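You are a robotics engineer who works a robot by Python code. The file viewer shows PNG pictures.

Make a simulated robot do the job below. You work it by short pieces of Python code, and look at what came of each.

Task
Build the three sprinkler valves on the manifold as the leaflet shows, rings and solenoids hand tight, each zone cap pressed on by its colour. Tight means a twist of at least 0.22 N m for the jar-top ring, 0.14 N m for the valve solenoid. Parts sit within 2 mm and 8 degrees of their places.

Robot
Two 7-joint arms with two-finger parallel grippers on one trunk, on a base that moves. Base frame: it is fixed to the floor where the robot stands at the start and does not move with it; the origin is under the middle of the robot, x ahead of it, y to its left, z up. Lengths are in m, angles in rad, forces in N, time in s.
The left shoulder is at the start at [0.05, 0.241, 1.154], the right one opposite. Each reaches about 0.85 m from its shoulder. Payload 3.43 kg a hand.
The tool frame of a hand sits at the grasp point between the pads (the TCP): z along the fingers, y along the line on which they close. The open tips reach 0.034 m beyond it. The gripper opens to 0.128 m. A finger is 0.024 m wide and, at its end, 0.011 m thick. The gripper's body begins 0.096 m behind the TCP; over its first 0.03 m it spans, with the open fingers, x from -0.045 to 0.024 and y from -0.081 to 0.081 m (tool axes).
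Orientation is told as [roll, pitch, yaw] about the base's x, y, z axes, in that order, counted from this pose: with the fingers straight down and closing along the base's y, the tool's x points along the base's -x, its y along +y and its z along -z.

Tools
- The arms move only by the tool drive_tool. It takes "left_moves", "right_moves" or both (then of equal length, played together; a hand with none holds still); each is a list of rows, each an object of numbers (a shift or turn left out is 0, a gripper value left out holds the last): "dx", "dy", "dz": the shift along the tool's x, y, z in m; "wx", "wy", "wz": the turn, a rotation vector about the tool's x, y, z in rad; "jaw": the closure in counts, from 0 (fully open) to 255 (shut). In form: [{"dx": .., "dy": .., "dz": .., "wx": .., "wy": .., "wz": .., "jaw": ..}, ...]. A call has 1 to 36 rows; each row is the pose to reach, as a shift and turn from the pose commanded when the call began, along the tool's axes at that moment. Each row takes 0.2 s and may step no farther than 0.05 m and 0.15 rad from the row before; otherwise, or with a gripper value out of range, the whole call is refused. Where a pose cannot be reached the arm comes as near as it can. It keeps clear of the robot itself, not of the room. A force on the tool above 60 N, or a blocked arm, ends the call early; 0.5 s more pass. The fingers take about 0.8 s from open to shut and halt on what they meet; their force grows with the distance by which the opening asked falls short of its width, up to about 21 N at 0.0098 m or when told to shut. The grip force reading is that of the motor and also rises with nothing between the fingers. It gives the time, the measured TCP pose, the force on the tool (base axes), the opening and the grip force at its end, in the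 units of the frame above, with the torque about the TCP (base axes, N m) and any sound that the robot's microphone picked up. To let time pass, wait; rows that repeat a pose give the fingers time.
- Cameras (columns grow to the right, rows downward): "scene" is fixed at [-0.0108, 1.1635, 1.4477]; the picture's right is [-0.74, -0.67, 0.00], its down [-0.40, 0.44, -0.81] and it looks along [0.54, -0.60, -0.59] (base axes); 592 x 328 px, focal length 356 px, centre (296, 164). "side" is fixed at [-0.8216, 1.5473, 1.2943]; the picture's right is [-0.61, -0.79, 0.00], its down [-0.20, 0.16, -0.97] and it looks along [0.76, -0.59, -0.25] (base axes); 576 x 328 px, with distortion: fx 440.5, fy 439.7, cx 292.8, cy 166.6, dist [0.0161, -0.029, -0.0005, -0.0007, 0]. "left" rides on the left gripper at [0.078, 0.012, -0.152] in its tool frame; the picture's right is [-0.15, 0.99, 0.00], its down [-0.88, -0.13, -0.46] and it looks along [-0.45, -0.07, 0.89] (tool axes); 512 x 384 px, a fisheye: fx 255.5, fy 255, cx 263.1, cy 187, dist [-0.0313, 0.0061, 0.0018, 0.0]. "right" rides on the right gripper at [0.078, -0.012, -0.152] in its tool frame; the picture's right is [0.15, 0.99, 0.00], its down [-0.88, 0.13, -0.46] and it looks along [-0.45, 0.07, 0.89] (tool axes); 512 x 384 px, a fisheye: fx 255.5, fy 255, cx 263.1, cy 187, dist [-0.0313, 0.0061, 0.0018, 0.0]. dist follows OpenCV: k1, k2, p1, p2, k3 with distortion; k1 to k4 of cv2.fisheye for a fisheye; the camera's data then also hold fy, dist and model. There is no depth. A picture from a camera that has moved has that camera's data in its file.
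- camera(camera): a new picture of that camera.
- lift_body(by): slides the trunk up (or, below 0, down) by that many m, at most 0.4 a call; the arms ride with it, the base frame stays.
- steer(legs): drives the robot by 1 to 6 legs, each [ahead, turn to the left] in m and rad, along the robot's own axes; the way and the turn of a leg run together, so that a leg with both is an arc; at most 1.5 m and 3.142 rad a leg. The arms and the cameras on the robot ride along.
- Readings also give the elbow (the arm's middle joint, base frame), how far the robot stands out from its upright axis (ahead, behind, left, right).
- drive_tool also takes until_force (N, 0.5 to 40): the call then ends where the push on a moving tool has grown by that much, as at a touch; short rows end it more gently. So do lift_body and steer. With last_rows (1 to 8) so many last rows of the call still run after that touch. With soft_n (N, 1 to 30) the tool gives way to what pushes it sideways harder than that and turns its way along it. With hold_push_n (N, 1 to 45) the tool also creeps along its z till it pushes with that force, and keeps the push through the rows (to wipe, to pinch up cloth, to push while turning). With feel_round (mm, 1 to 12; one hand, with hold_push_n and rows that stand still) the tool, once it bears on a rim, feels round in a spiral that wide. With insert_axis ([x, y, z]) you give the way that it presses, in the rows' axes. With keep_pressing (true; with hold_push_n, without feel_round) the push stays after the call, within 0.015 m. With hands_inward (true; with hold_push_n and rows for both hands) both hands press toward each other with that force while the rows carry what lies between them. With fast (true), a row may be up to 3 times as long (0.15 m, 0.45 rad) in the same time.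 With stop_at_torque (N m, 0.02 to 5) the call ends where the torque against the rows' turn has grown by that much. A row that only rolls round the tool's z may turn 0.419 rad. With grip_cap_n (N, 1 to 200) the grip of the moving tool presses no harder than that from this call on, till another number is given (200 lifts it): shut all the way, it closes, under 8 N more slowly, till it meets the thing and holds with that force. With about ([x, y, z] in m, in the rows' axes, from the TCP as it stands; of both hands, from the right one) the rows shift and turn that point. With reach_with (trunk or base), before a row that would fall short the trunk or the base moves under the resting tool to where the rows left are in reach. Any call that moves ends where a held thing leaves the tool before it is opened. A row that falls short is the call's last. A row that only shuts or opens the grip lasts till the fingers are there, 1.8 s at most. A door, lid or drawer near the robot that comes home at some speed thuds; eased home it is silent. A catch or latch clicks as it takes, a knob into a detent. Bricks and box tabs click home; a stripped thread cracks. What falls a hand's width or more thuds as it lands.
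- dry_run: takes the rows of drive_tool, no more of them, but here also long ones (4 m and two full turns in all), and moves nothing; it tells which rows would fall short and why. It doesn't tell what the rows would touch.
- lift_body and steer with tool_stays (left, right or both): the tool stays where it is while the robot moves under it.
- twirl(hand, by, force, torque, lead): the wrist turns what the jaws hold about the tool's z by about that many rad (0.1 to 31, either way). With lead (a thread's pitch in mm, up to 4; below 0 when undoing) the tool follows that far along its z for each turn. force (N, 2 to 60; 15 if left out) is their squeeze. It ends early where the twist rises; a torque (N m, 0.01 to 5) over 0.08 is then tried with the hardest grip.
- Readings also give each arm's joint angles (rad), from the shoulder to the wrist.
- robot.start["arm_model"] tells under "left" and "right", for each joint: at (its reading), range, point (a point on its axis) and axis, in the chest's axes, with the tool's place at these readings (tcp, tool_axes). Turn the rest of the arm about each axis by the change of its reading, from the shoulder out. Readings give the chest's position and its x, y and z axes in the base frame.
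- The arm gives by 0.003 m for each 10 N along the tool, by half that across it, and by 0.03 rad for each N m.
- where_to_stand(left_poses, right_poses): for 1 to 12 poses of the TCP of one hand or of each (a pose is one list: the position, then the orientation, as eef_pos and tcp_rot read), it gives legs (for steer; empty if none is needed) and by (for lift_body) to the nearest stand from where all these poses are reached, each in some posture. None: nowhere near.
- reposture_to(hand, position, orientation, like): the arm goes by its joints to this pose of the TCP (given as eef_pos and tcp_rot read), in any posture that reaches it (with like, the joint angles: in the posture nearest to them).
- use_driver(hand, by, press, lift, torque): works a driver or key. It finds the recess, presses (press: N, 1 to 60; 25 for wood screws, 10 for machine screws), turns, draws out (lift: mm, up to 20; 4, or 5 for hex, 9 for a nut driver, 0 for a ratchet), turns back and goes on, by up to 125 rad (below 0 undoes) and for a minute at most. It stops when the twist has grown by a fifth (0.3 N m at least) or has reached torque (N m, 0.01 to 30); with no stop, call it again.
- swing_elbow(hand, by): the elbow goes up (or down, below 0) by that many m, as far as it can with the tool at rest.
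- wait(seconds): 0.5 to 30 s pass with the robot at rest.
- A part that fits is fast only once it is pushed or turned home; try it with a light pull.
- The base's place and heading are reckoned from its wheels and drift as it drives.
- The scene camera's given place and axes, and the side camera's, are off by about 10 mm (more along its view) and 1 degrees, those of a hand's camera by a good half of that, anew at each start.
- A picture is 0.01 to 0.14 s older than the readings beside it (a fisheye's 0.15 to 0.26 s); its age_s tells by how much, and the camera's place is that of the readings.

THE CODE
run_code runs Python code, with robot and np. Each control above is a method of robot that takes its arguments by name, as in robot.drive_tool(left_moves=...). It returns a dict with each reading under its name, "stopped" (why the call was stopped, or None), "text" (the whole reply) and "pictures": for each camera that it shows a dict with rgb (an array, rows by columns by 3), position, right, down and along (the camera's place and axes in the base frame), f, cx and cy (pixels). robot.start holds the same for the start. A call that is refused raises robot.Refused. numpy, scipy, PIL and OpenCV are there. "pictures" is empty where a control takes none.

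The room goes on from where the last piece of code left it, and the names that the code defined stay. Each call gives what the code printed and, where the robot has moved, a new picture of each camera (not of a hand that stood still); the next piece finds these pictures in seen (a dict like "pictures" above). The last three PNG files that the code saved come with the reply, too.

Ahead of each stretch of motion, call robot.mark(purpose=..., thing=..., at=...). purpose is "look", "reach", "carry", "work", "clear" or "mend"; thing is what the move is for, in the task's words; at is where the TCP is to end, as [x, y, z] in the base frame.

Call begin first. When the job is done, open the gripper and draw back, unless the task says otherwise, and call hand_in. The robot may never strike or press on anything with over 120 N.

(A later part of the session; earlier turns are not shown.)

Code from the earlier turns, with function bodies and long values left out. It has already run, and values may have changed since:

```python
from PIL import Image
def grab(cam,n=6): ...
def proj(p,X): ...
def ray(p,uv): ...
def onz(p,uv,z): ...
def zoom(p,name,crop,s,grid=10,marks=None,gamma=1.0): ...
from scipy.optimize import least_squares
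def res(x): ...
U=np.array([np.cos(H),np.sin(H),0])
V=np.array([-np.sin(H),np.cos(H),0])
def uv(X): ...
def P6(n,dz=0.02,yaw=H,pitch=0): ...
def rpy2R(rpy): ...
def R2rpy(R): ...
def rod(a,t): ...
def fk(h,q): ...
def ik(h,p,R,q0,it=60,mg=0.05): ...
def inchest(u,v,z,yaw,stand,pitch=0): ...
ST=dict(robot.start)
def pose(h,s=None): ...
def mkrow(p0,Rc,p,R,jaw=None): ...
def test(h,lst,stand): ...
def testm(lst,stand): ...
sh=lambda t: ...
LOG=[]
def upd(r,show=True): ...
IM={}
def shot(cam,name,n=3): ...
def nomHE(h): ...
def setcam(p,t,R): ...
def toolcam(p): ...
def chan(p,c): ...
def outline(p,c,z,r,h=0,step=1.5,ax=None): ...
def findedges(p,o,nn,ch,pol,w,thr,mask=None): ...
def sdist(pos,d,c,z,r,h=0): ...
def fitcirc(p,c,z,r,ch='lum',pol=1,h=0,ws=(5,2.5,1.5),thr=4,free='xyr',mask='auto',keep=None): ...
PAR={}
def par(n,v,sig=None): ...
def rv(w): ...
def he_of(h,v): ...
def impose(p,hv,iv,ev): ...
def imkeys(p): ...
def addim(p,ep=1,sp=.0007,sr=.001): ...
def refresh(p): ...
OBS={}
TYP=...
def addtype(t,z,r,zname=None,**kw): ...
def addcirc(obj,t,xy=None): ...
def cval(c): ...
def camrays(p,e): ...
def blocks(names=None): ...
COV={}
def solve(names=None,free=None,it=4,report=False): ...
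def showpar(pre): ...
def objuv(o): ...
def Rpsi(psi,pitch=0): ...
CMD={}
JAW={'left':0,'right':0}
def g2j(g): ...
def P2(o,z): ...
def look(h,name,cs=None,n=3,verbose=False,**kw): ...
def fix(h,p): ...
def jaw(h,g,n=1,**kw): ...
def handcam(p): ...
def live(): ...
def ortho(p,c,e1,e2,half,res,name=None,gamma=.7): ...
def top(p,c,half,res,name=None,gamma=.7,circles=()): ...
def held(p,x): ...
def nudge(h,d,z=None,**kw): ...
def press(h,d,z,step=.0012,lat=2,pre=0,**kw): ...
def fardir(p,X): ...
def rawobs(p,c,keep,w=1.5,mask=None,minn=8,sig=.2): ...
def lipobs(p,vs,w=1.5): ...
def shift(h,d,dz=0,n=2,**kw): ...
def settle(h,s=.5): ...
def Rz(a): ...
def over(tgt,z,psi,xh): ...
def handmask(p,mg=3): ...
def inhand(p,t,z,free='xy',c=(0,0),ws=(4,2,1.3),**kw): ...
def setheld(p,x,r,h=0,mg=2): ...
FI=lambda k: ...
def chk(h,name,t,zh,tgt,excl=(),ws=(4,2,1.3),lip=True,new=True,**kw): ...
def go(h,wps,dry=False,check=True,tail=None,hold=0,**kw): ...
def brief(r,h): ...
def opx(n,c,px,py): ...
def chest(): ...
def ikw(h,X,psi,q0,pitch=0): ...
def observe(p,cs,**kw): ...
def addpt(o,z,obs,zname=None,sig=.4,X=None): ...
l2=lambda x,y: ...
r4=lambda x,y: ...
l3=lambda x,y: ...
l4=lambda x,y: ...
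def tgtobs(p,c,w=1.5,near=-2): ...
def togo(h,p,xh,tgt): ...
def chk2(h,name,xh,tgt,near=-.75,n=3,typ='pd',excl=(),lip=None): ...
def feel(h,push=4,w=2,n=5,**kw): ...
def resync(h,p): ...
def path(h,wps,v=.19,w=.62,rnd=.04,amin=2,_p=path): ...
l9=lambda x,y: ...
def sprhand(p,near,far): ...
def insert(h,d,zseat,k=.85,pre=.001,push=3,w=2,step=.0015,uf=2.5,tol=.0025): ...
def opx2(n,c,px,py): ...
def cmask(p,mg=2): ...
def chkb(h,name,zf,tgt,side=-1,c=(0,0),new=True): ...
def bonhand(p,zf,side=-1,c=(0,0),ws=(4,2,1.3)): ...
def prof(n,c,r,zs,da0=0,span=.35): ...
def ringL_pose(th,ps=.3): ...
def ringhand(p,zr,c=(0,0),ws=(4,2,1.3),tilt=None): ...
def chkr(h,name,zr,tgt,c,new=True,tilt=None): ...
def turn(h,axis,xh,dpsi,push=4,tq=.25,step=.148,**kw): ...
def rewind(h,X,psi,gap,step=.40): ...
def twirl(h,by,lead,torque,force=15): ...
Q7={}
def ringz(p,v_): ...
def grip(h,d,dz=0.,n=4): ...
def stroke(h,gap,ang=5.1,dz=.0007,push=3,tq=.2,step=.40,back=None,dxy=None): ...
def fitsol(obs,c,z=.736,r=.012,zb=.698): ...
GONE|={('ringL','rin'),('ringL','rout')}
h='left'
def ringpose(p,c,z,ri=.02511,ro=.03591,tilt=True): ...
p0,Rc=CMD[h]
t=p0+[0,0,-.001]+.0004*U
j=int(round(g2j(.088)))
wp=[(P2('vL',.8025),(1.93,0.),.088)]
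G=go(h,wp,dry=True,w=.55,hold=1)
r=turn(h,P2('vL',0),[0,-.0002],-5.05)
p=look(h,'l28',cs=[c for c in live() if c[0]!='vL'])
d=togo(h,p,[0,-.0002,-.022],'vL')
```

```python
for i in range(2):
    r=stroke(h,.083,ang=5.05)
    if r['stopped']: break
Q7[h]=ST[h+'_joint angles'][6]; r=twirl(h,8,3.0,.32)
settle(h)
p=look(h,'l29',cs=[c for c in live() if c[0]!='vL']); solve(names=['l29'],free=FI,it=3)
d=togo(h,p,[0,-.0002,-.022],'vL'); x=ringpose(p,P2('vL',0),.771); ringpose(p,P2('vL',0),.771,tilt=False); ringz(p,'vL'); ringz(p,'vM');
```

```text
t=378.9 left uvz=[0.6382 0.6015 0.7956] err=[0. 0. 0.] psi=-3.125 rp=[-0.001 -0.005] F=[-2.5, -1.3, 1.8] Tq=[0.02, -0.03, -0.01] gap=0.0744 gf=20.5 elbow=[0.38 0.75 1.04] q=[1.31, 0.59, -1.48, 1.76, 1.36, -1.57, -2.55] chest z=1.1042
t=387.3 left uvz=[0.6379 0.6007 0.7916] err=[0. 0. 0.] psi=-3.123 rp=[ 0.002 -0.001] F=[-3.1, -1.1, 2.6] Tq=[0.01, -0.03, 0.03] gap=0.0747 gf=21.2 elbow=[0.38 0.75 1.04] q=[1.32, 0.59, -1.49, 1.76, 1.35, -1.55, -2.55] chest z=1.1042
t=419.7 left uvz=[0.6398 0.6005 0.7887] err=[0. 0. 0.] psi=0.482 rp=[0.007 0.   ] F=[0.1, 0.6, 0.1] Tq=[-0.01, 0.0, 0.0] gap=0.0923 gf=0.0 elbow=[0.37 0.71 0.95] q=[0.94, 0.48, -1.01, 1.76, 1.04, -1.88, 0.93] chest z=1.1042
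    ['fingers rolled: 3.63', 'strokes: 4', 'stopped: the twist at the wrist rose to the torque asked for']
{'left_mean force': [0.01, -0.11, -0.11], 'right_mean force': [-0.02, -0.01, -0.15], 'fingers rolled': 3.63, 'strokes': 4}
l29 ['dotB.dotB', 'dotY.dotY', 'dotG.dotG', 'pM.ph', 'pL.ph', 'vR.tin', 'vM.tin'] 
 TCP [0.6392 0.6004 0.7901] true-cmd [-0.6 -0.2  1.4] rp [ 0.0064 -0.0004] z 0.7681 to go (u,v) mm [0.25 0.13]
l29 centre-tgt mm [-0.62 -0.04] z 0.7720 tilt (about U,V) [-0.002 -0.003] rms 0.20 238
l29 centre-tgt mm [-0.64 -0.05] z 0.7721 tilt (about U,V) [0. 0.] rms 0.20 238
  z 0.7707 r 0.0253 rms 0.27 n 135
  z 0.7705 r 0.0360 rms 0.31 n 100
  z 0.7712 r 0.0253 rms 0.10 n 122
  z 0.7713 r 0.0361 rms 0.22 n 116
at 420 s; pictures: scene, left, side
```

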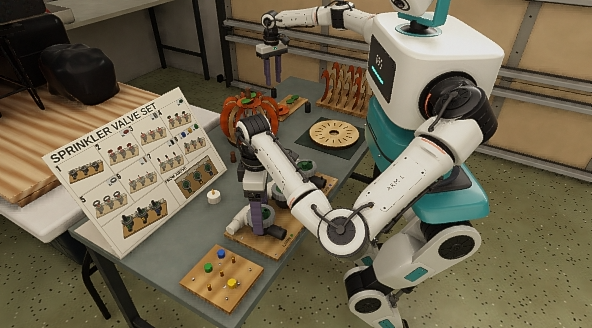

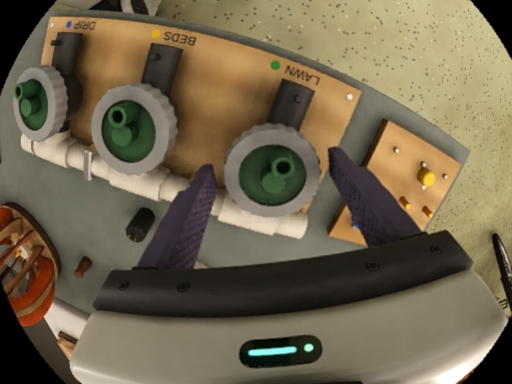

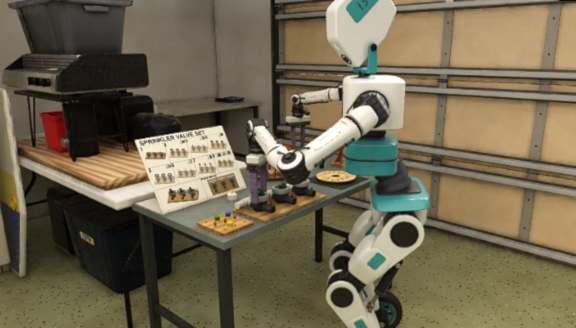

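```python
addcirc('vL','tin'); print([c for c in live()])
observe(IM['l29'],[('vL','tin')],ws=(3,1.5),maxshift=.003); solve(it=2)
for n in ['pR','pM','pL','vR','vM','vL','plA','plB','plC']: print(n,objuv(n),[round(COV.get(n+k,0)*1e3,2) for k in('.x','.y')])
print({k:round(v,4) for k,v in PAR.items() if k.endswith(('.z','.r')) })
print(TYP)
print(list(IM))
ims=[zoom(IM['l26'],None,(340,100,430,210),6,0,gamma=.9),zoom(IM['l28'],None,(80,110,170,220),6,0,gamma=.9)]
Image.fromarray(np.hstack(ims)).save('a.png')
p=grab('scene',6); zoom(p,'b.png',(40,85,225,260),6,0)
```

```text
[('dotB', 'dotB'), ('dotY', 'dotY'), ('dotG', 'dotG'), ('vR', 'lipo'), ('vR', 'lipn'), ('vM', 'lipo'), ('vM', 'lipn'), ('vL', 'lipo'), ('vL', 'lipn'), ('pR', 'ph'), ('pM', 'ph'), ('pL', 'ph'), ('vR', 'tin'), ('vM', 'tin'), ('vL', 'tin')]
pR [0.6208 0.3651] [np.float64(0.13), np.float64(0.13)]
pM [0.6214 0.4832] [np.float64(0.11), np.float64(0.11)]
pL [0.6225 0.6009] [np.float64(0.12), np.float64(0.13)]
vR [0.638 0.365] [np.float64(0.13), np.float64(0.13)]
vM [0.6387 0.4828] [np.float64(0.11), np.float64(0.11)]
vL [0.6396 0.6004] [np.float64(0.12), np.float64(0.12)]
plA [0.6401 0.7234] [np.float64(0.27), np.float64(0.25)]
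plB [0.6404 0.7674] [np.float64(0.28), np.float64(0.28)]
plC [0.6407 0.8115] [np.float64(0.29), np.float64(0.3)]
{'pad.z': np.float64(0.0338), 'seat.z': np.float64(0.7588), 'seat.r': np.float64(0.0135), 'vin.z': np.float64(0.76), 'vin.r': np.float64(0.0243), 'dia.z': np.float64(0.7056), 'dia.r': np.float64(0.029), 'ring.z': np.float64(0.715), 'rin.r': np.float64(0.0254), 'rout.r': np.float64(0.036), 'board.z': np.float64(0.7102), 'dotB.r': np.float64(0.004), 'dotY.r': np.float64(0.0041), 'dotG.r': np.float64(0.0042), 'lip.z': np.float64(0.7651), 'lipo.r': np.float64(0.0327), 'lipn.r': np.float64(0.0317), 'pd.z': np.float64(0.7635), 'pd.r': 0.0288, 'peg.z': np.float64(0.7167), 'pl.z': np.float64(0.7281), 'cap.z': np.float64(0.7251), 'tray.z': np.float64(0.7117), 'spr.z': np.float64(0.7246), 'scr.z': np.float64(0.7125), 'bon.z': np.float64(0.703), 'bon.r': np.float64(0.0292), 'hole.z': np.float64(0.7266), 'hole.r': np.float64(0.0048), 'ph.z': np.float64(0.7918), 'ph.r': np.float64(0.0046), 'tring.z': np.float64(0.7716), 'tin.r': np.float64(0.0253)}
{'seat': {'ch': 'lum', 'pol': 0, 'h': 0, 'thr': 2, 'z': 'seat.z'}, 'vin': {'ch': 'lum', 'pol': -1, 'h': 0, 'thr': 2.5, 'z': 'vin.z'}, 'dia': {'ch': 'red', 'pol': 1, 'h': 0, 'thr': 8, 'z': 'dia.z'}, 'rin': {'ch': 'lum', 'pol': -1, 'h': 0, 'thr': 10, 'z': 'ring.z'}, 'rout': {'ch': 'lum', 'pol': 1, 'h': 0, 'thr': 8, 'z': 'ring.z'}, 'dotB': {'ch': 'blue', 'pol': 1, 'h': 0, 'thr': 8, 'z': 'board.z'}, 'dotY': {'ch': 'yellow', 'pol': 1, 'h': 0, 'thr': 5, 'z': 'board.z'}, 'dotG': {'ch': 'gr', 'pol': 1, 'h': 0, 'thr': 6, 'z': 'board.z'}, 'bon': {'ch': 'green', 'pol': 1, 'h': 0.003, 'thr': 5, 'z': 'bon.z'}, 'hole': {'ch': 'lum', 'pol': -1, 'h': 0, 'thr': 6, 'z': 'hole.z'}, 'lipo': {'ch': 'lum', 'pol': -1, 'h': 0, 'thr': 14, 'z': 'lip.z'},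 'lipn': {'ch': 'lum', 'pol': 1, 'h': 0, 'thr': 3.5, 'z': 'lip.z'}, 'pd': {'ch': 'red', 'pol': 1, 'h': 0, 'thr': 8, 'z': 'pd.z', 'far': 1}, 'ph': {'ch': 'lum', 'pol': -1, 'h': 0, 'thr': 5, 'z': 'ph.z'}, 'tin': {'ch': 'lum', 'pol': -1, 'h': 0, 'thr': 10, 'z': 'tring.z'}}
['r1', 'l1', 'r0', 'l0', 'r2', 'r3', 'r4', 'r5', 'r6', 'r7', 'r8', 'r9', 'r10', 'r11', 'r12', 'r13', 'r14', 'r15', 'r16', 'r17', 'r18', 'r19', 'r20', 'r21', 'l2', 'l3', 'l4', 'l5', 'l6', 'l7', 'l8', 'l9', 'l10', 'l11', 'l12', 'l13', 'l14', 'l15', 'l16', 'l17', 'l18', 'l19', 'l20', 'l21', 'r22', 'r23', 'r24', 'r25', 'r26', 'r27', 'r28', 'r29', 'r30', 'r31', 'r32', 'r33', 'r34', 'r35', 'r36', 'r37', 'r38', 'r39', 'l22', 'l23', 'l24', 'l25', 'l26', 'l27', 'l28', 'l29']
at 420 s; pictures: a.png, b.png
```

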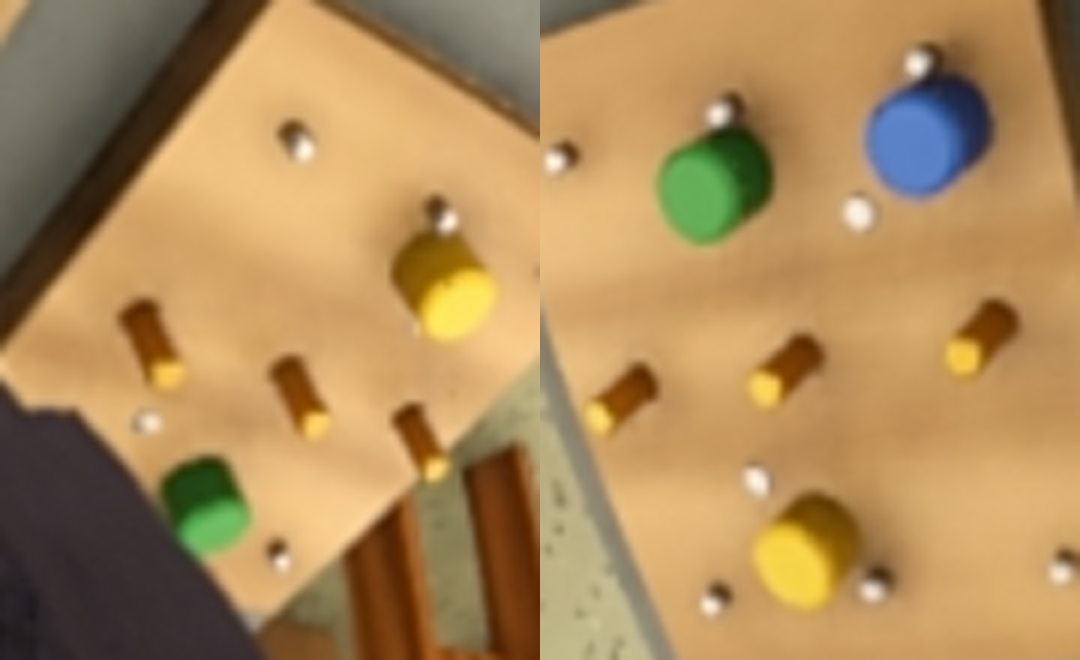

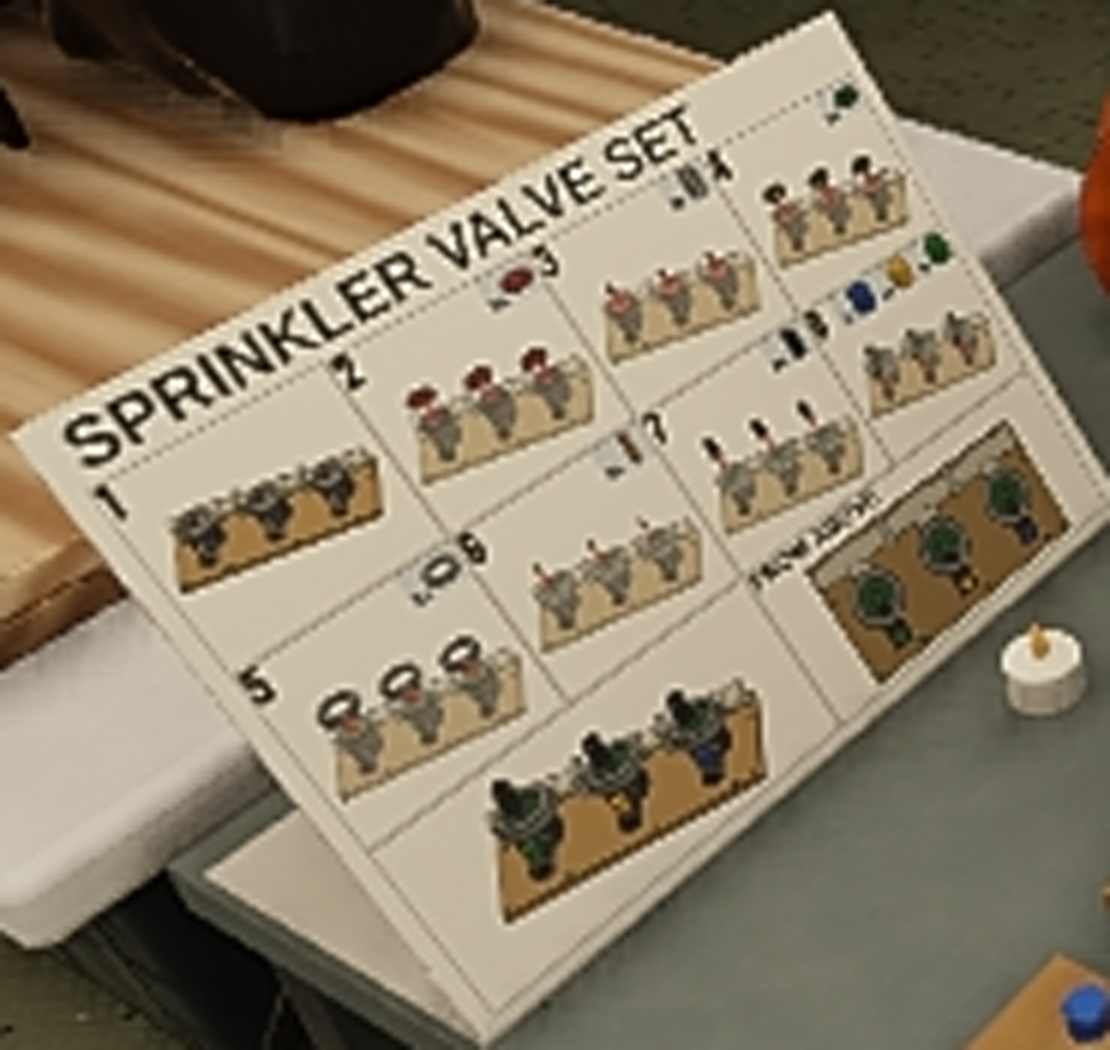

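```python
for v_ in('vR','vM','vL'):
    for t_ in('lipo','lipn'): GONE.add((v_,t_))
h='left'; fix(h,IM['l29']); ZP=.7572; PSI=.2
robot.mark(purpose='reach',thing='first brass plunger',at=P2('plA',ZP).tolist())
wp=[(P2('vL',.842),.45,.09),(P2('plA',.835)-.02*V,.3,.03),(P2('plA',.79),PSI,.02),(P2('plA',ZP),PSI,.02)]
G=go(h,wp,dry=True,rnd=.02,tail=(.009,3)); print(np.array([np.r_[uv(g[:3]),g[3],g[6]] for g in G]).round(3))
go(h,wp,rnd=.02,tail=(.009,3)); settle(h)
p=look(h,'l30'); solve(names=['l30'],free=FI,it=3); togo(h,p,[0,-.0002,-.03],'plA')
zoom(p,'a.png',(220,110,330,210),9,10,gamma=.9,marks=proj(p,P2('plA',PAR['pl.z'])))
```

```text
11 every row is in reach
[[  0.639   0.6     0.808   0.471  72.699]
 [  0.64    0.605   0.836   0.447  80.179]
 [  0.64    0.632   0.84    0.405 111.814]
 [  0.64    0.664   0.838   0.357 149.484]
 [  0.64    0.695   0.834   0.309 185.657]
 [  0.64    0.714   0.811   0.248 205.666]
 [  0.64    0.723   0.781   0.203 214.55 ]
 [  0.64    0.723   0.766   0.2   215.156]]
t=422.8 left uvz=[0.6403 0.7244 0.7574] err=[0.2 1.  0.2] psi=0.205 rp=[-0.004 -0.005] F=[-0.2, 0.5, -0.3] Tq=[0.02, -0.02, -0.03] gap=0.0205 gf=0.1 elbow=[0.34 0.75 0.99] q=[1.09, 0.66, -1.19, 1.47, 1.19, -1.59, 0.34] chest z=1.1053
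l30 ['dotY.dotY', 'dotG.dotG', 'vM.seat', 'pL.ph', 'vM.tin', 'vL.tin'] 
 TCP [0.6408 0.7231 0.7571] true-cmd [ 0.6 -0.3 -0.1] rp [-0.0025 -0.0036] z 0.7271 to go (u,v) mm [-0.81  0.54]
at 423 s; pictures: scene, left, side, a.png
```

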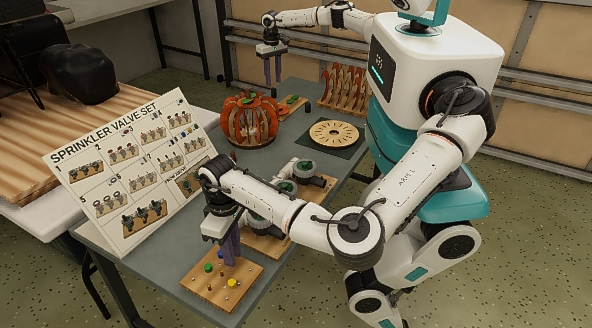

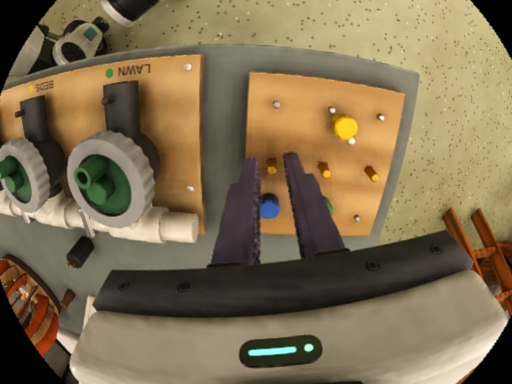

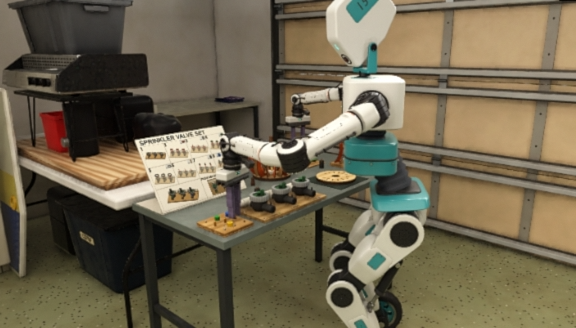

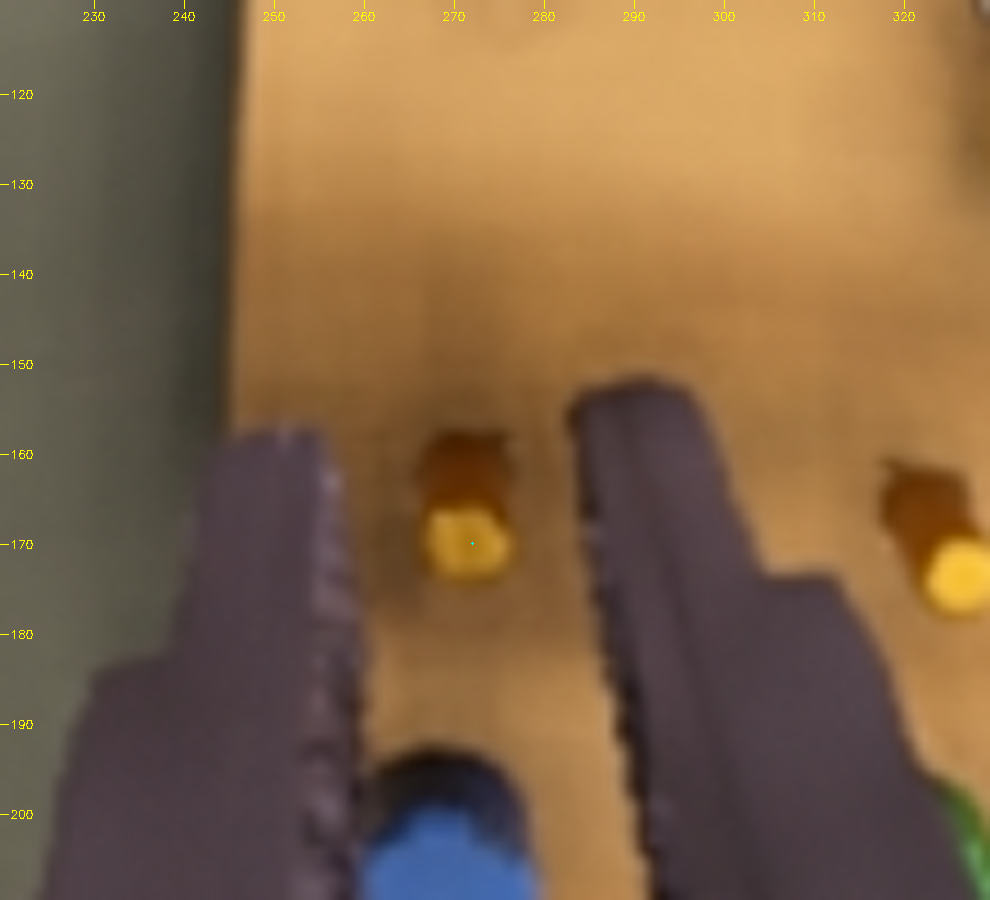

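```python
for k in [k for k in OBS if k[0]=='l30' and k[1] in GONE]: del OBS[k]
_look=look
def look(h,name,cs=None,n=3,**kw): return _look(h,name,cs=live() if cs is None else cs,n=n,**kw)
solve(names=['l30'],free=FI,it=3)
def plhand(p,z,c=(0,0),ch='yellow',r=.0035,ws=(2.5,1.5),thr=5,mg=1):
    hc=handcam(p); x,e,rms=fitcirc(hc,c,z,r,ch,1,0,ws=ws,thr=thr,free='xyr',mask=None); p['he']=e
    print('plunger top in hand',(x*1e3).round(2),'rms %.2f n %d'%(rms,len(e))); return x
p=IM['l30']; ZT=PAR['pl.z']-p['T'][2]
for ch in('yellow','lum'): x=plhand(p,ZT,ch=ch); 
x=plhand(p,ZT); print(uv(held(p,x)))
zoom(p,'a.png',(250,145,295,190),18,10,gamma=.9,marks=p['he'])
```

```text
plunger top in hand [ -0.84   0.1  -29.02   3.43] rms 0.17 n 17
plunger top in hand [ -0.8    0.15 -29.02   3.14] rms 0.26 n 15
plunger top in hand [ -0.84   0.1  -29.02   3.43] rms 0.17 n 17
[0.64   0.723  0.7281]
at 423 s; pictures: a.png
```

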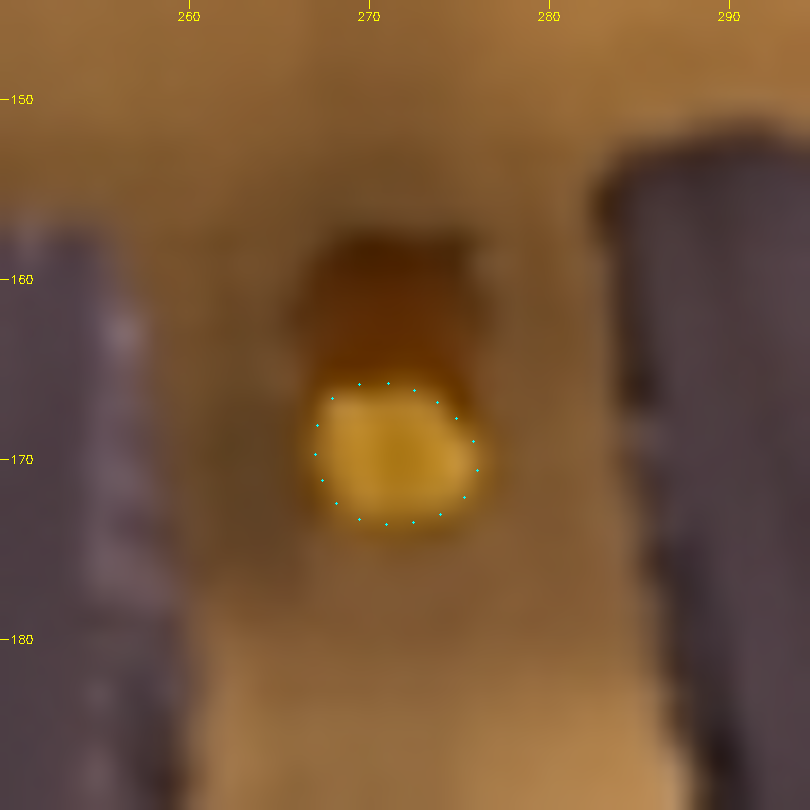

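```python
fix(h,p); jaw(h,None); settle(h)
q=shot(h,'l31',3); addim(q); x=plhand(q,ZT)
zoom(q,'a.png',(250,145,295,190),18,10,gamma=.9,marks=q['he'])
```

```text
t=424.1 left uvz=[0.6403 0.7242 0.7573] err=[-0.4  1.   0.2] psi=0.195 rp=[-0.003 -0.003] F=[0.3, 0.8, 0.5] Tq=[0.02, 0.01, 0.01] gap=0.007 gf=21.1 elbow=[0.34 0.75 0.99] q=[1.09, 0.66, -1.19, 1.47, 1.19, -1.59, 0.33] chest z=1.1053
plunger top in hand [ -0.14   0.08 -29.02   3.26] rms 0.18 n 13
at 425 s; pictures: scene, left, side, a.png
```

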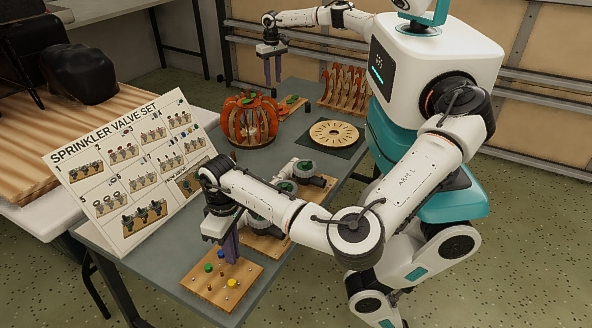

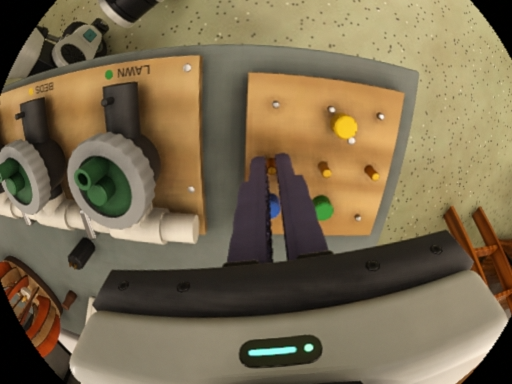

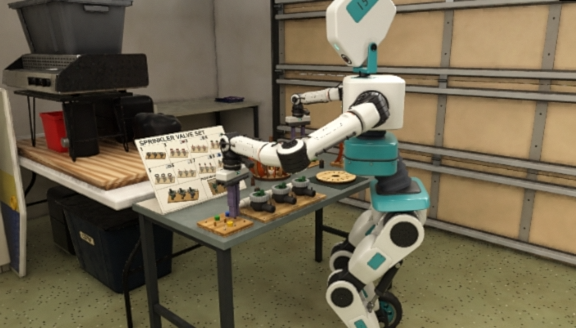

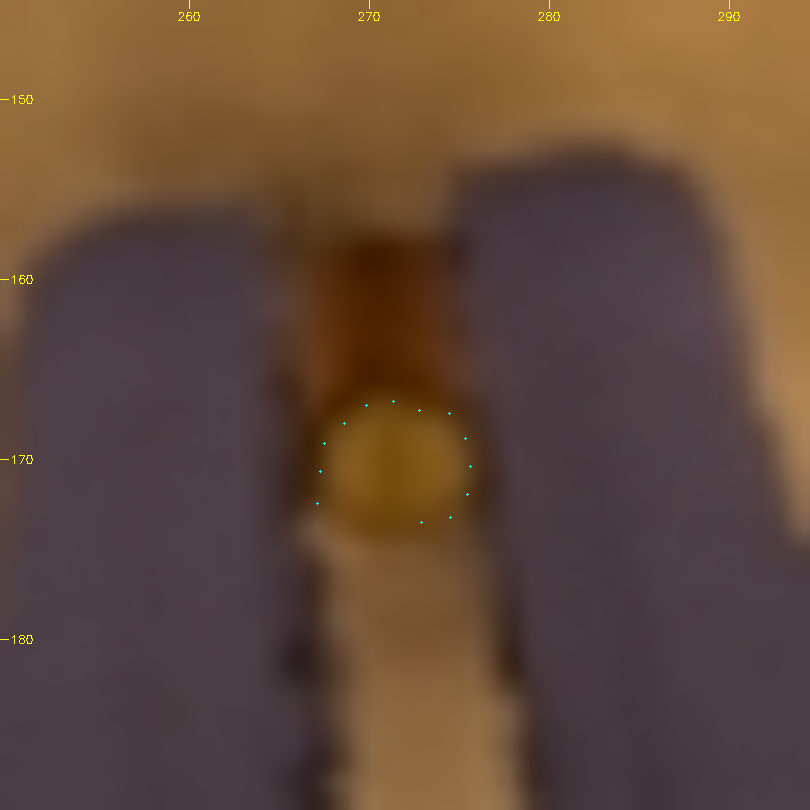

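```python
XB=np.array([-.00045,0,PAR['tray.z']-p['T'][2]]); print(XB)
def topl(tgt,psi,zh):
    tg=over(tgt,zh,psi,XB); a=CMD[h][0]
    return [(np.r_[a[:2],.80],None,None),(np.r_[a[:2]+(tg-a)[:2]*.08,.862],None,None),(np.r_[tg[:2]+.012*V[:2],.864],psi,None),(tg,psi,None)]
robot.mark(purpose='carry',thing='brass plunger to the right valve port',at=over('pR',.83,PSI,XB).tolist())
wp=topl('pR',PSI,PAR['ph.z']-XB[2]+.003)
G=go(h,wp,dry=True,rnd=.02,tail=(.009,3)); print(np.array([np.r_[uv(g[:3]),g[3]] for g in G]).round(3))
go(h,wp,rnd=.02,tail=(.009,3)); settle(h)
p=look(h,'l32',cs=[c for c in live() if c[0]!='pR']); solve(names=['l32'],free=FI,it=3); x=plhand(p,ZT); d=togo(h,p,XB,'pR')
def circ(p,c,z,r,n=36): a=np.linspace(0,2*np.pi,n,endpoint=False); return proj(p,np.c_[c[0]+r*np.cos(a),c[1]+r*np.sin(a),np.full(n,z)])
zoom(p,'a.png',(245,135,300,190),16,10,gamma=.7,marks=np.vstack([circ(p,P2('pR',0),PAR['ph.z'],.0045),circ(p,P2('pR',0),PAR['ph.z'],.0075)]))
```

```text
[-0.0004  0.     -0.0454]
16 every row is in reach
[[0.641 0.723 0.778 0.2  ]
 [0.64  0.717 0.813 0.2  ]
 [0.64  0.701 0.847 0.2  ]
 [0.638 0.673 0.862 0.2  ]
 [0.636 0.636 0.862 0.2  ]
 [0.634 0.599 0.863 0.2  ]
 [0.632 0.561 0.863 0.2  ]
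 [0.63  0.524 0.863 0.2  ]
 [0.627 0.487 0.863 0.2  ]
 [0.625 0.449 0.864 0.2  ]
 [0.623 0.412 0.864 0.2  ]
 [0.621 0.377 0.859 0.2  ]
 [0.621 0.365 0.849 0.2  ]]
t=428.1 left uvz=[0.6187 0.3667 0.8446] err=[-2.5  1.5  4.4] psi=0.196 rp=[-0.003 -0.007] F=[-0.4, 2.1, 10.8] Tq=[0.09, 0.04, -0.03] gap=0.0072 gf=21.0 elbow=[0.5  0.64 1.05] q=[1.39, 0.06, -1.51, 1.91, 1.41, -1.68, 1.44] chest z=1.1055
plunger top in hand [  0.62   0.16 -29.02   3.14] rms 0.17 n 16
l32 ['dotB.dotB', 'dotY.dotY', 'dotG.dotG', 'pM.ph', 'pL.ph', 'vM.tin', 'vL.tin'] 
 TCP [0.6193 0.3672 0.8436] true-cmd [-1.9  2.   3.5] rp [-0.0024 -0.0073] z 0.7982 to go (u,v) mm [ 1.59 -1.94]
at 429 s; pictures: scene, left, side, a.png
```

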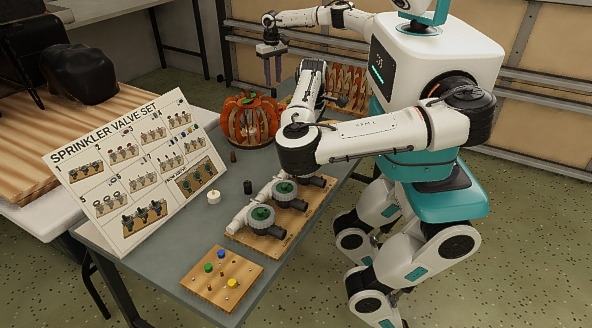

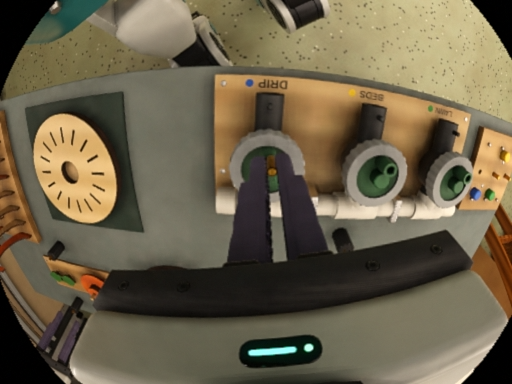

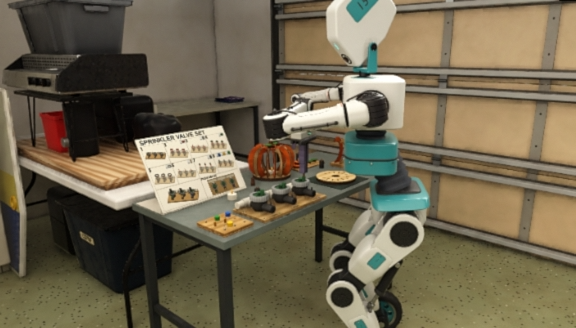

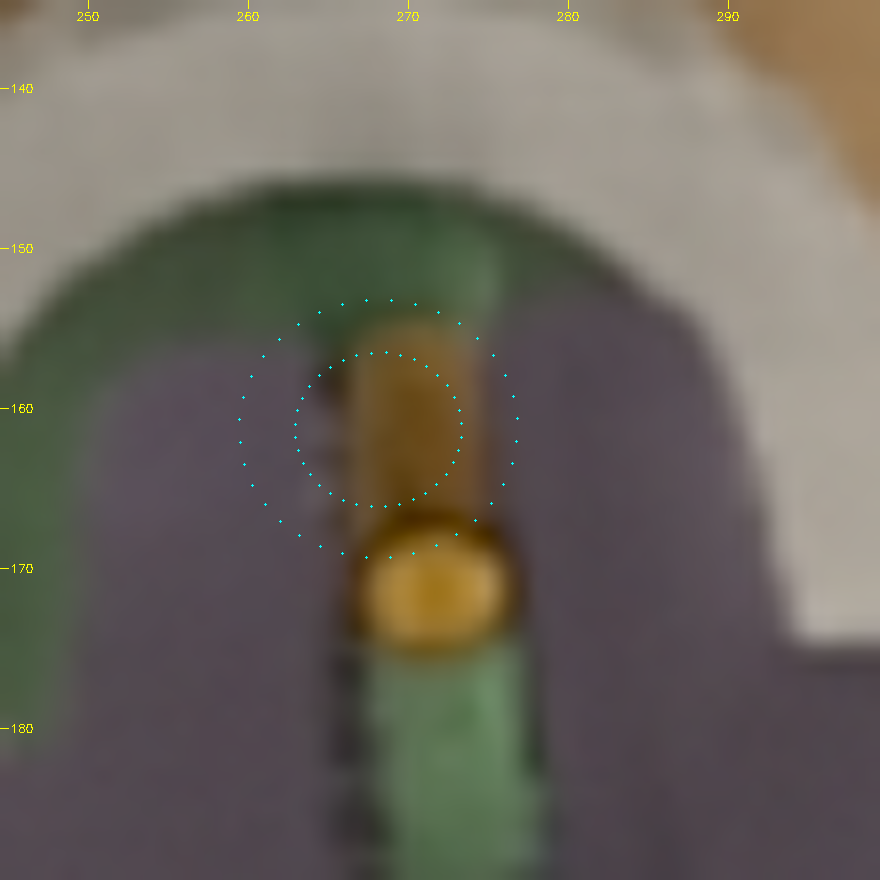

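```python
robot.mark(purpose='mend',thing='brass plunger off the port rim',at=(CMD[h][0]+[0,0,.0065]).tolist())
hc=handcam(p)
for z in(-.050,-.0518,-.053): print(z,(onz(hc,(270.2,154.6),z)*1e3).round(2))
print('tray level',(onz(handcam(IM['l31']),(270.6,157.6),-.0454)*1e3).round(2))
shift(h,np.zeros(2),.0065,n=2); settle(h)
p=look(h,'l33',cs=[c for c in live() if c[0]!='pR']); solve(names=['l33'],free=FI,it=3); x=plhand(p,ZT); d=togo(h,p,XB,'pR')
zoom(p,'a.png',(245,135,300,190),16,10,gamma=.7,marks=np.vstack([circ(p,P2('pR',0),PAR['ph.z'],.0045),circ(p,P2('pR',0),PAR['ph.z'],.0075)]))
zoom(p,'b.png',(245,135,300,190),16,10,gamma=.7)
s=grab('scene',6); zoom(s,'c.png',(190,235,270,315),10,10)
```

```text
-0.05 [ -5.93   0.44 -50.  ]
-0.0518 [ -5.29   0.41 -51.8 ]
-0.053 [ -4.86   0.38 -53.  ]
tray level [ -4.89   0.5  -45.4 ]
t=429.3 left uvz=[0.6198 0.3671 0.8451] err=[-1.4  1.9 -1.6] psi=0.195 rp=[-0.003 -0.003] F=[-0.1, 0.4, 0.3] Tq=[0.02, 0.01, 0.03] gap=0.0065 gf=20.9 elbow=[0.5  0.64 1.05] q=[1.39, 0.06, -1.5, 1.91, 1.42, -1.68, 1.43] chest z=1.1051
plunger top in hand [  0.73   0.09 -29.02   3.16] rms 0.24 n 16
l33 ['dotB.dotB', 'dotY.dotY', 'dotG.dotG', 'pM.ph', 'pL.ph', 'vM.tin', 'vL.tin'] 
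 TCP [0.6196 0.3671 0.8458] true-cmd [-1.6  1.9 -0.8] rp [-0.0031 -0.0032] z 0.8004 to go (u,v) mm [ 1.44 -1.75]
at 430 s; pictures: scene, side, a.png, b.png, c.png
```

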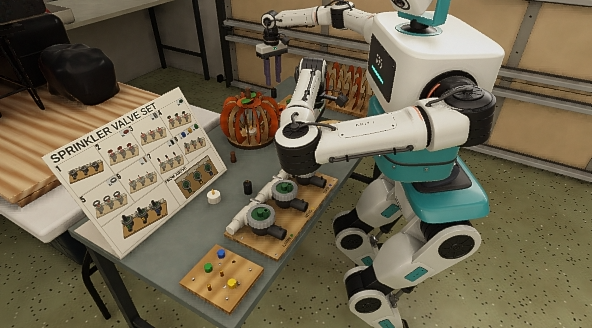

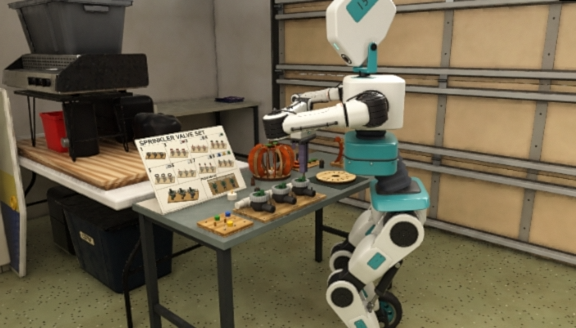

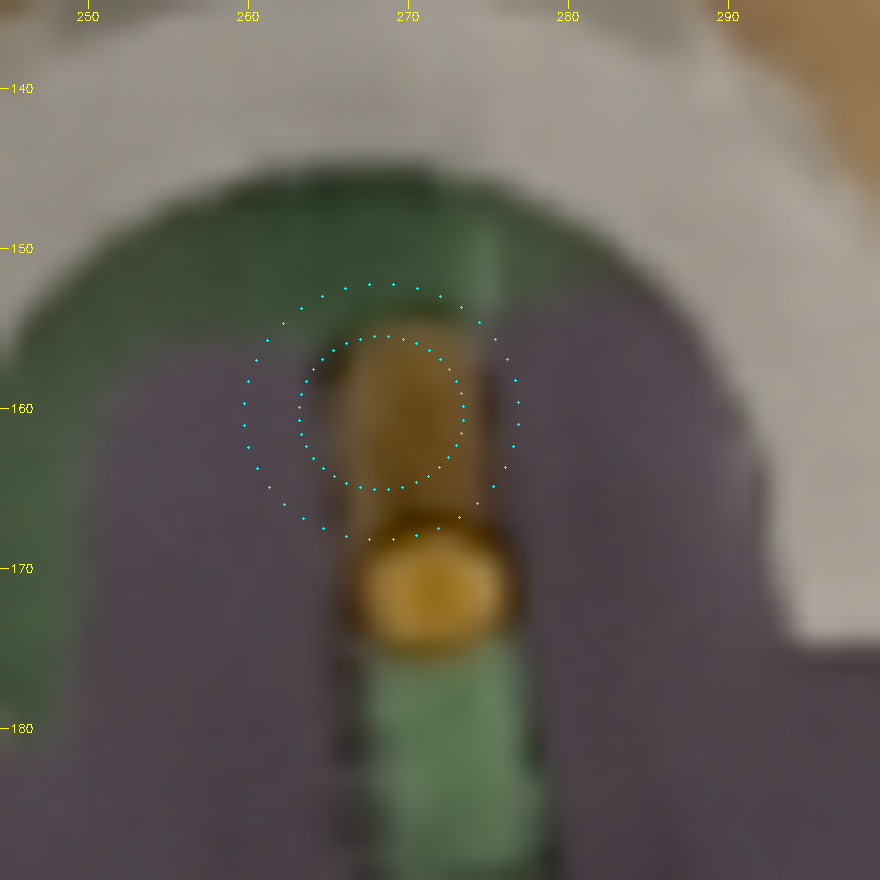

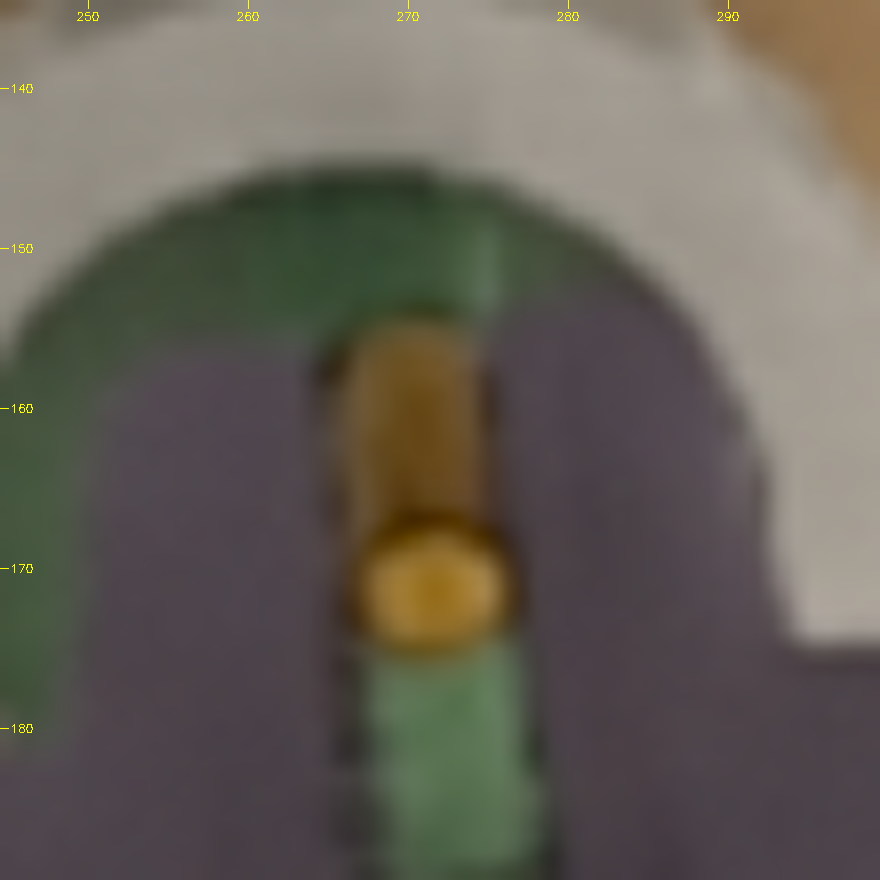

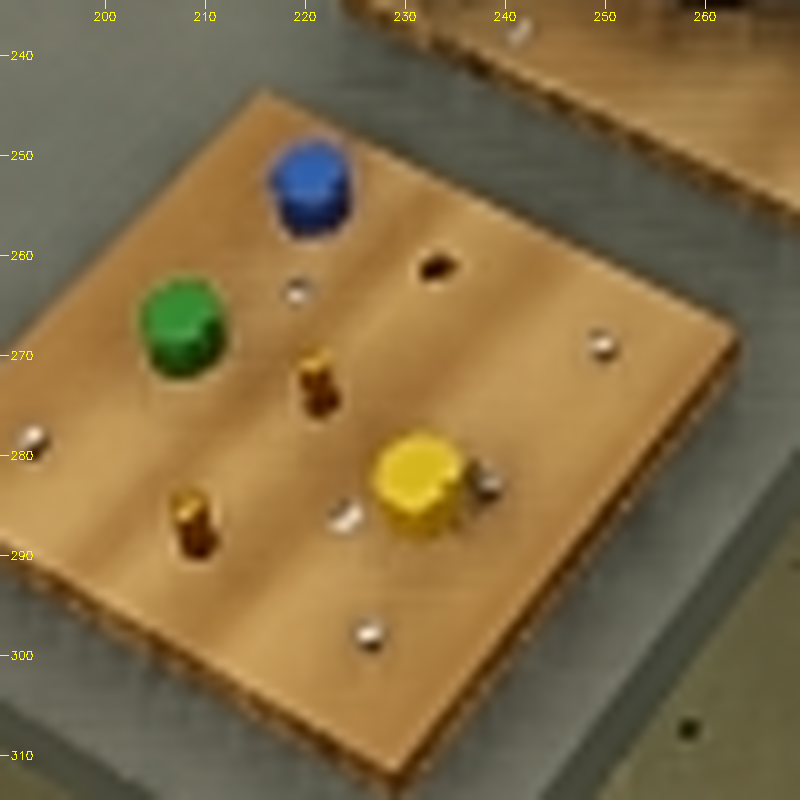

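```python
robot.mark(purpose='carry',thing='brass plunger into the right valve port',at=over('pR',.832,PSI,XB).tolist())
XB=np.array([-.0015,.0001,-.0523])
d=togo(h,p,XB,'pR'); fix(h,p); shift(h,d*.75,.0003,n=2); settle(h)
p=look(h,'l34',cs=[c for c in live() if c[0]!='pR']); solve(names=['l34'],free=FI,it=3); x=plhand(p,ZT); d=togo(h,p,XB,'pR')
a=zoom(p,None,(250,140,290,185),16,10,gamma=.7,marks=np.vstack([circ(p,P2('pR',0),PAR['ph.z'],.0045),circ(p,P2('pR',0),PAR['ph.z'],.0075)]))
b=zoom(p,None,(250,140,290,185),16,10,gamma=.7); Image.fromarray(np.hstack([a,b])).save('a.png')
```

```text
l33 ['dotB.dotB', 'dotY.dotY', 'dotG.dotG', 'pM.ph', 'pL.ph', 'vM.tin', 'vL.tin'] 
 TCP [0.6196 0.3671 0.8458] true-cmd [-1.6  1.9 -0.8] rp [-0.0031 -0.0032] z 0.7935 to go (u,v) mm [ 2.46 -1.62]
t=430.6 left uvz=[0.6207 0.3647 0.8471] err=[-0.8 -1.2  1. ] psi=0.195 rp=[-0.003 -0.003] F=[0.3, 0.9, -0.2] Tq=[0.04, 0.0, 0.0] gap=0.0065 gf=21.2 elbow=[0.5  0.64 1.05] q=[1.39, 0.05, -1.5, 1.9, 1.42, -1.68, 1.43] chest z=1.1053
plunger top in hand [  0.64   0.12 -29.02   3.15] rms 0.22 n 16
l34 ['dotB.dotB', 'dotY.dotY', 'dotG.dotG', 'pM.ph', 'pL.ph', 'vM.tin', 'vL.tin'] 
 TCP [0.6214 0.3654 0.8469] true-cmd [-0.  -0.4  0.8] rp [-0.0035 -0.0029] z 0.7946 to go (u,v) mm [0.64 0.03]
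at 431 s; pictures: scene, side, a.png
```

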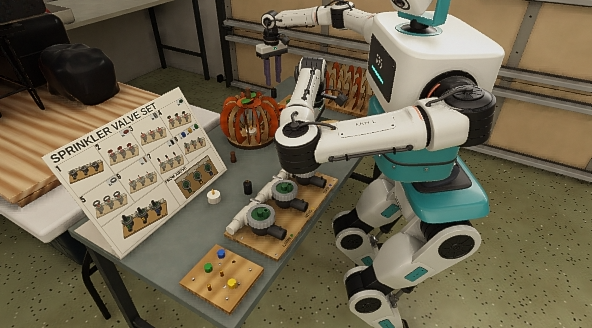

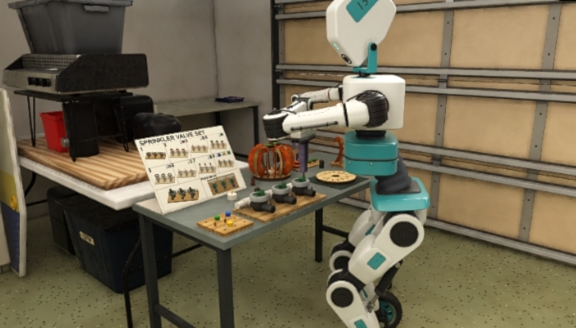

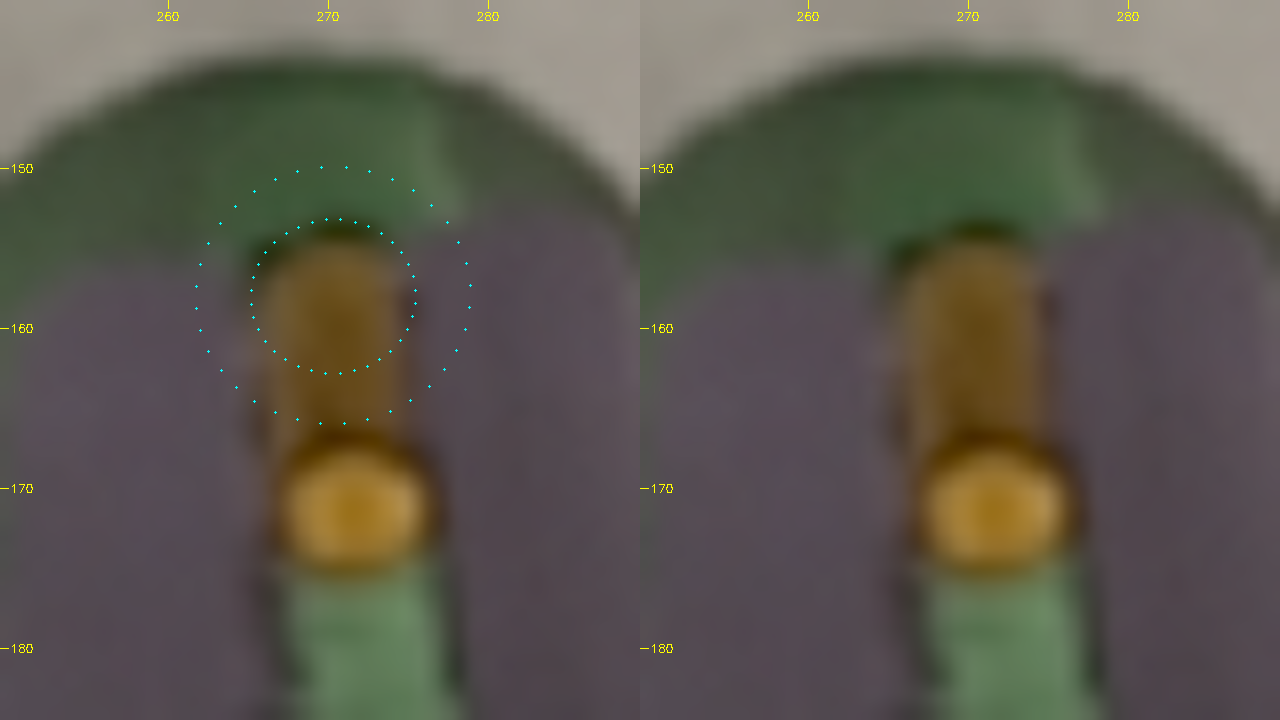

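```python
fix(h,p); press(h,d*.5,.8285,lat=1,pre=.001,step=.002,until_force=2.5); settle(h)
p=look(h,'l35',cs=[c for c in live() if c[0]!='pR']); solve(names=['l35'],free=FI,it=3); x=plhand(p,ZT); d=togo(h,p,XB,'pR'); print(ST['left_mean force'])
a=zoom(p,None,(250,140,290,185),16,10,gamma=.7,marks=np.vstack([circ(p,P2('pR',0),PAR['ph.z'],.0045),circ(p,P2('pR',0),PAR['ph.z'],.0075)]))
b=zoom(p,None,(250,140,290,185),16,10,gamma=.7); Image.fromarray(np.hstack([a,b])).save('a.png')
```

```text
t=433.8 left uvz=[0.6225 0.3648 0.8292] err=[ 0.7 -0.6  0.7] psi=0.195 rp=[-0.003 -0.003] F=[-0.1, -0.2, -0.4] Tq=[0.01, 0.0, -0.03] gap=0.0065 gf=20.8 elbow=[0.5  0.64 1.04] q=[1.36, 0.06, -1.53, 1.89, 1.38, -1.66, 1.42] chest z=1.1053
    ["stopped in row 10 (left hand): the force on the tool changed by as much as was asked; the commanded pose now lies on the row's line, as far along as the tool got"]
plunger top in hand [  0.63   0.08 -29.02   3.21] rms 0.11 n 16
l35 ['dotB.dotB', 'dotY.dotY', 'dotG.dotG', 'pM.ph', 'pL.ph', 'vM.tin', 'vL.tin'] 
 TCP [0.6217 0.3655 0.8299] true-cmd [-0.1  0.1  0.7] rp [-0.004  -0.0037] z 0.7776 to go (u,v) mm [ 0.37 -0.06]
[-0.19, -0.42, -0.57]
at 434 s; pictures: scene, left, side, a.png
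```

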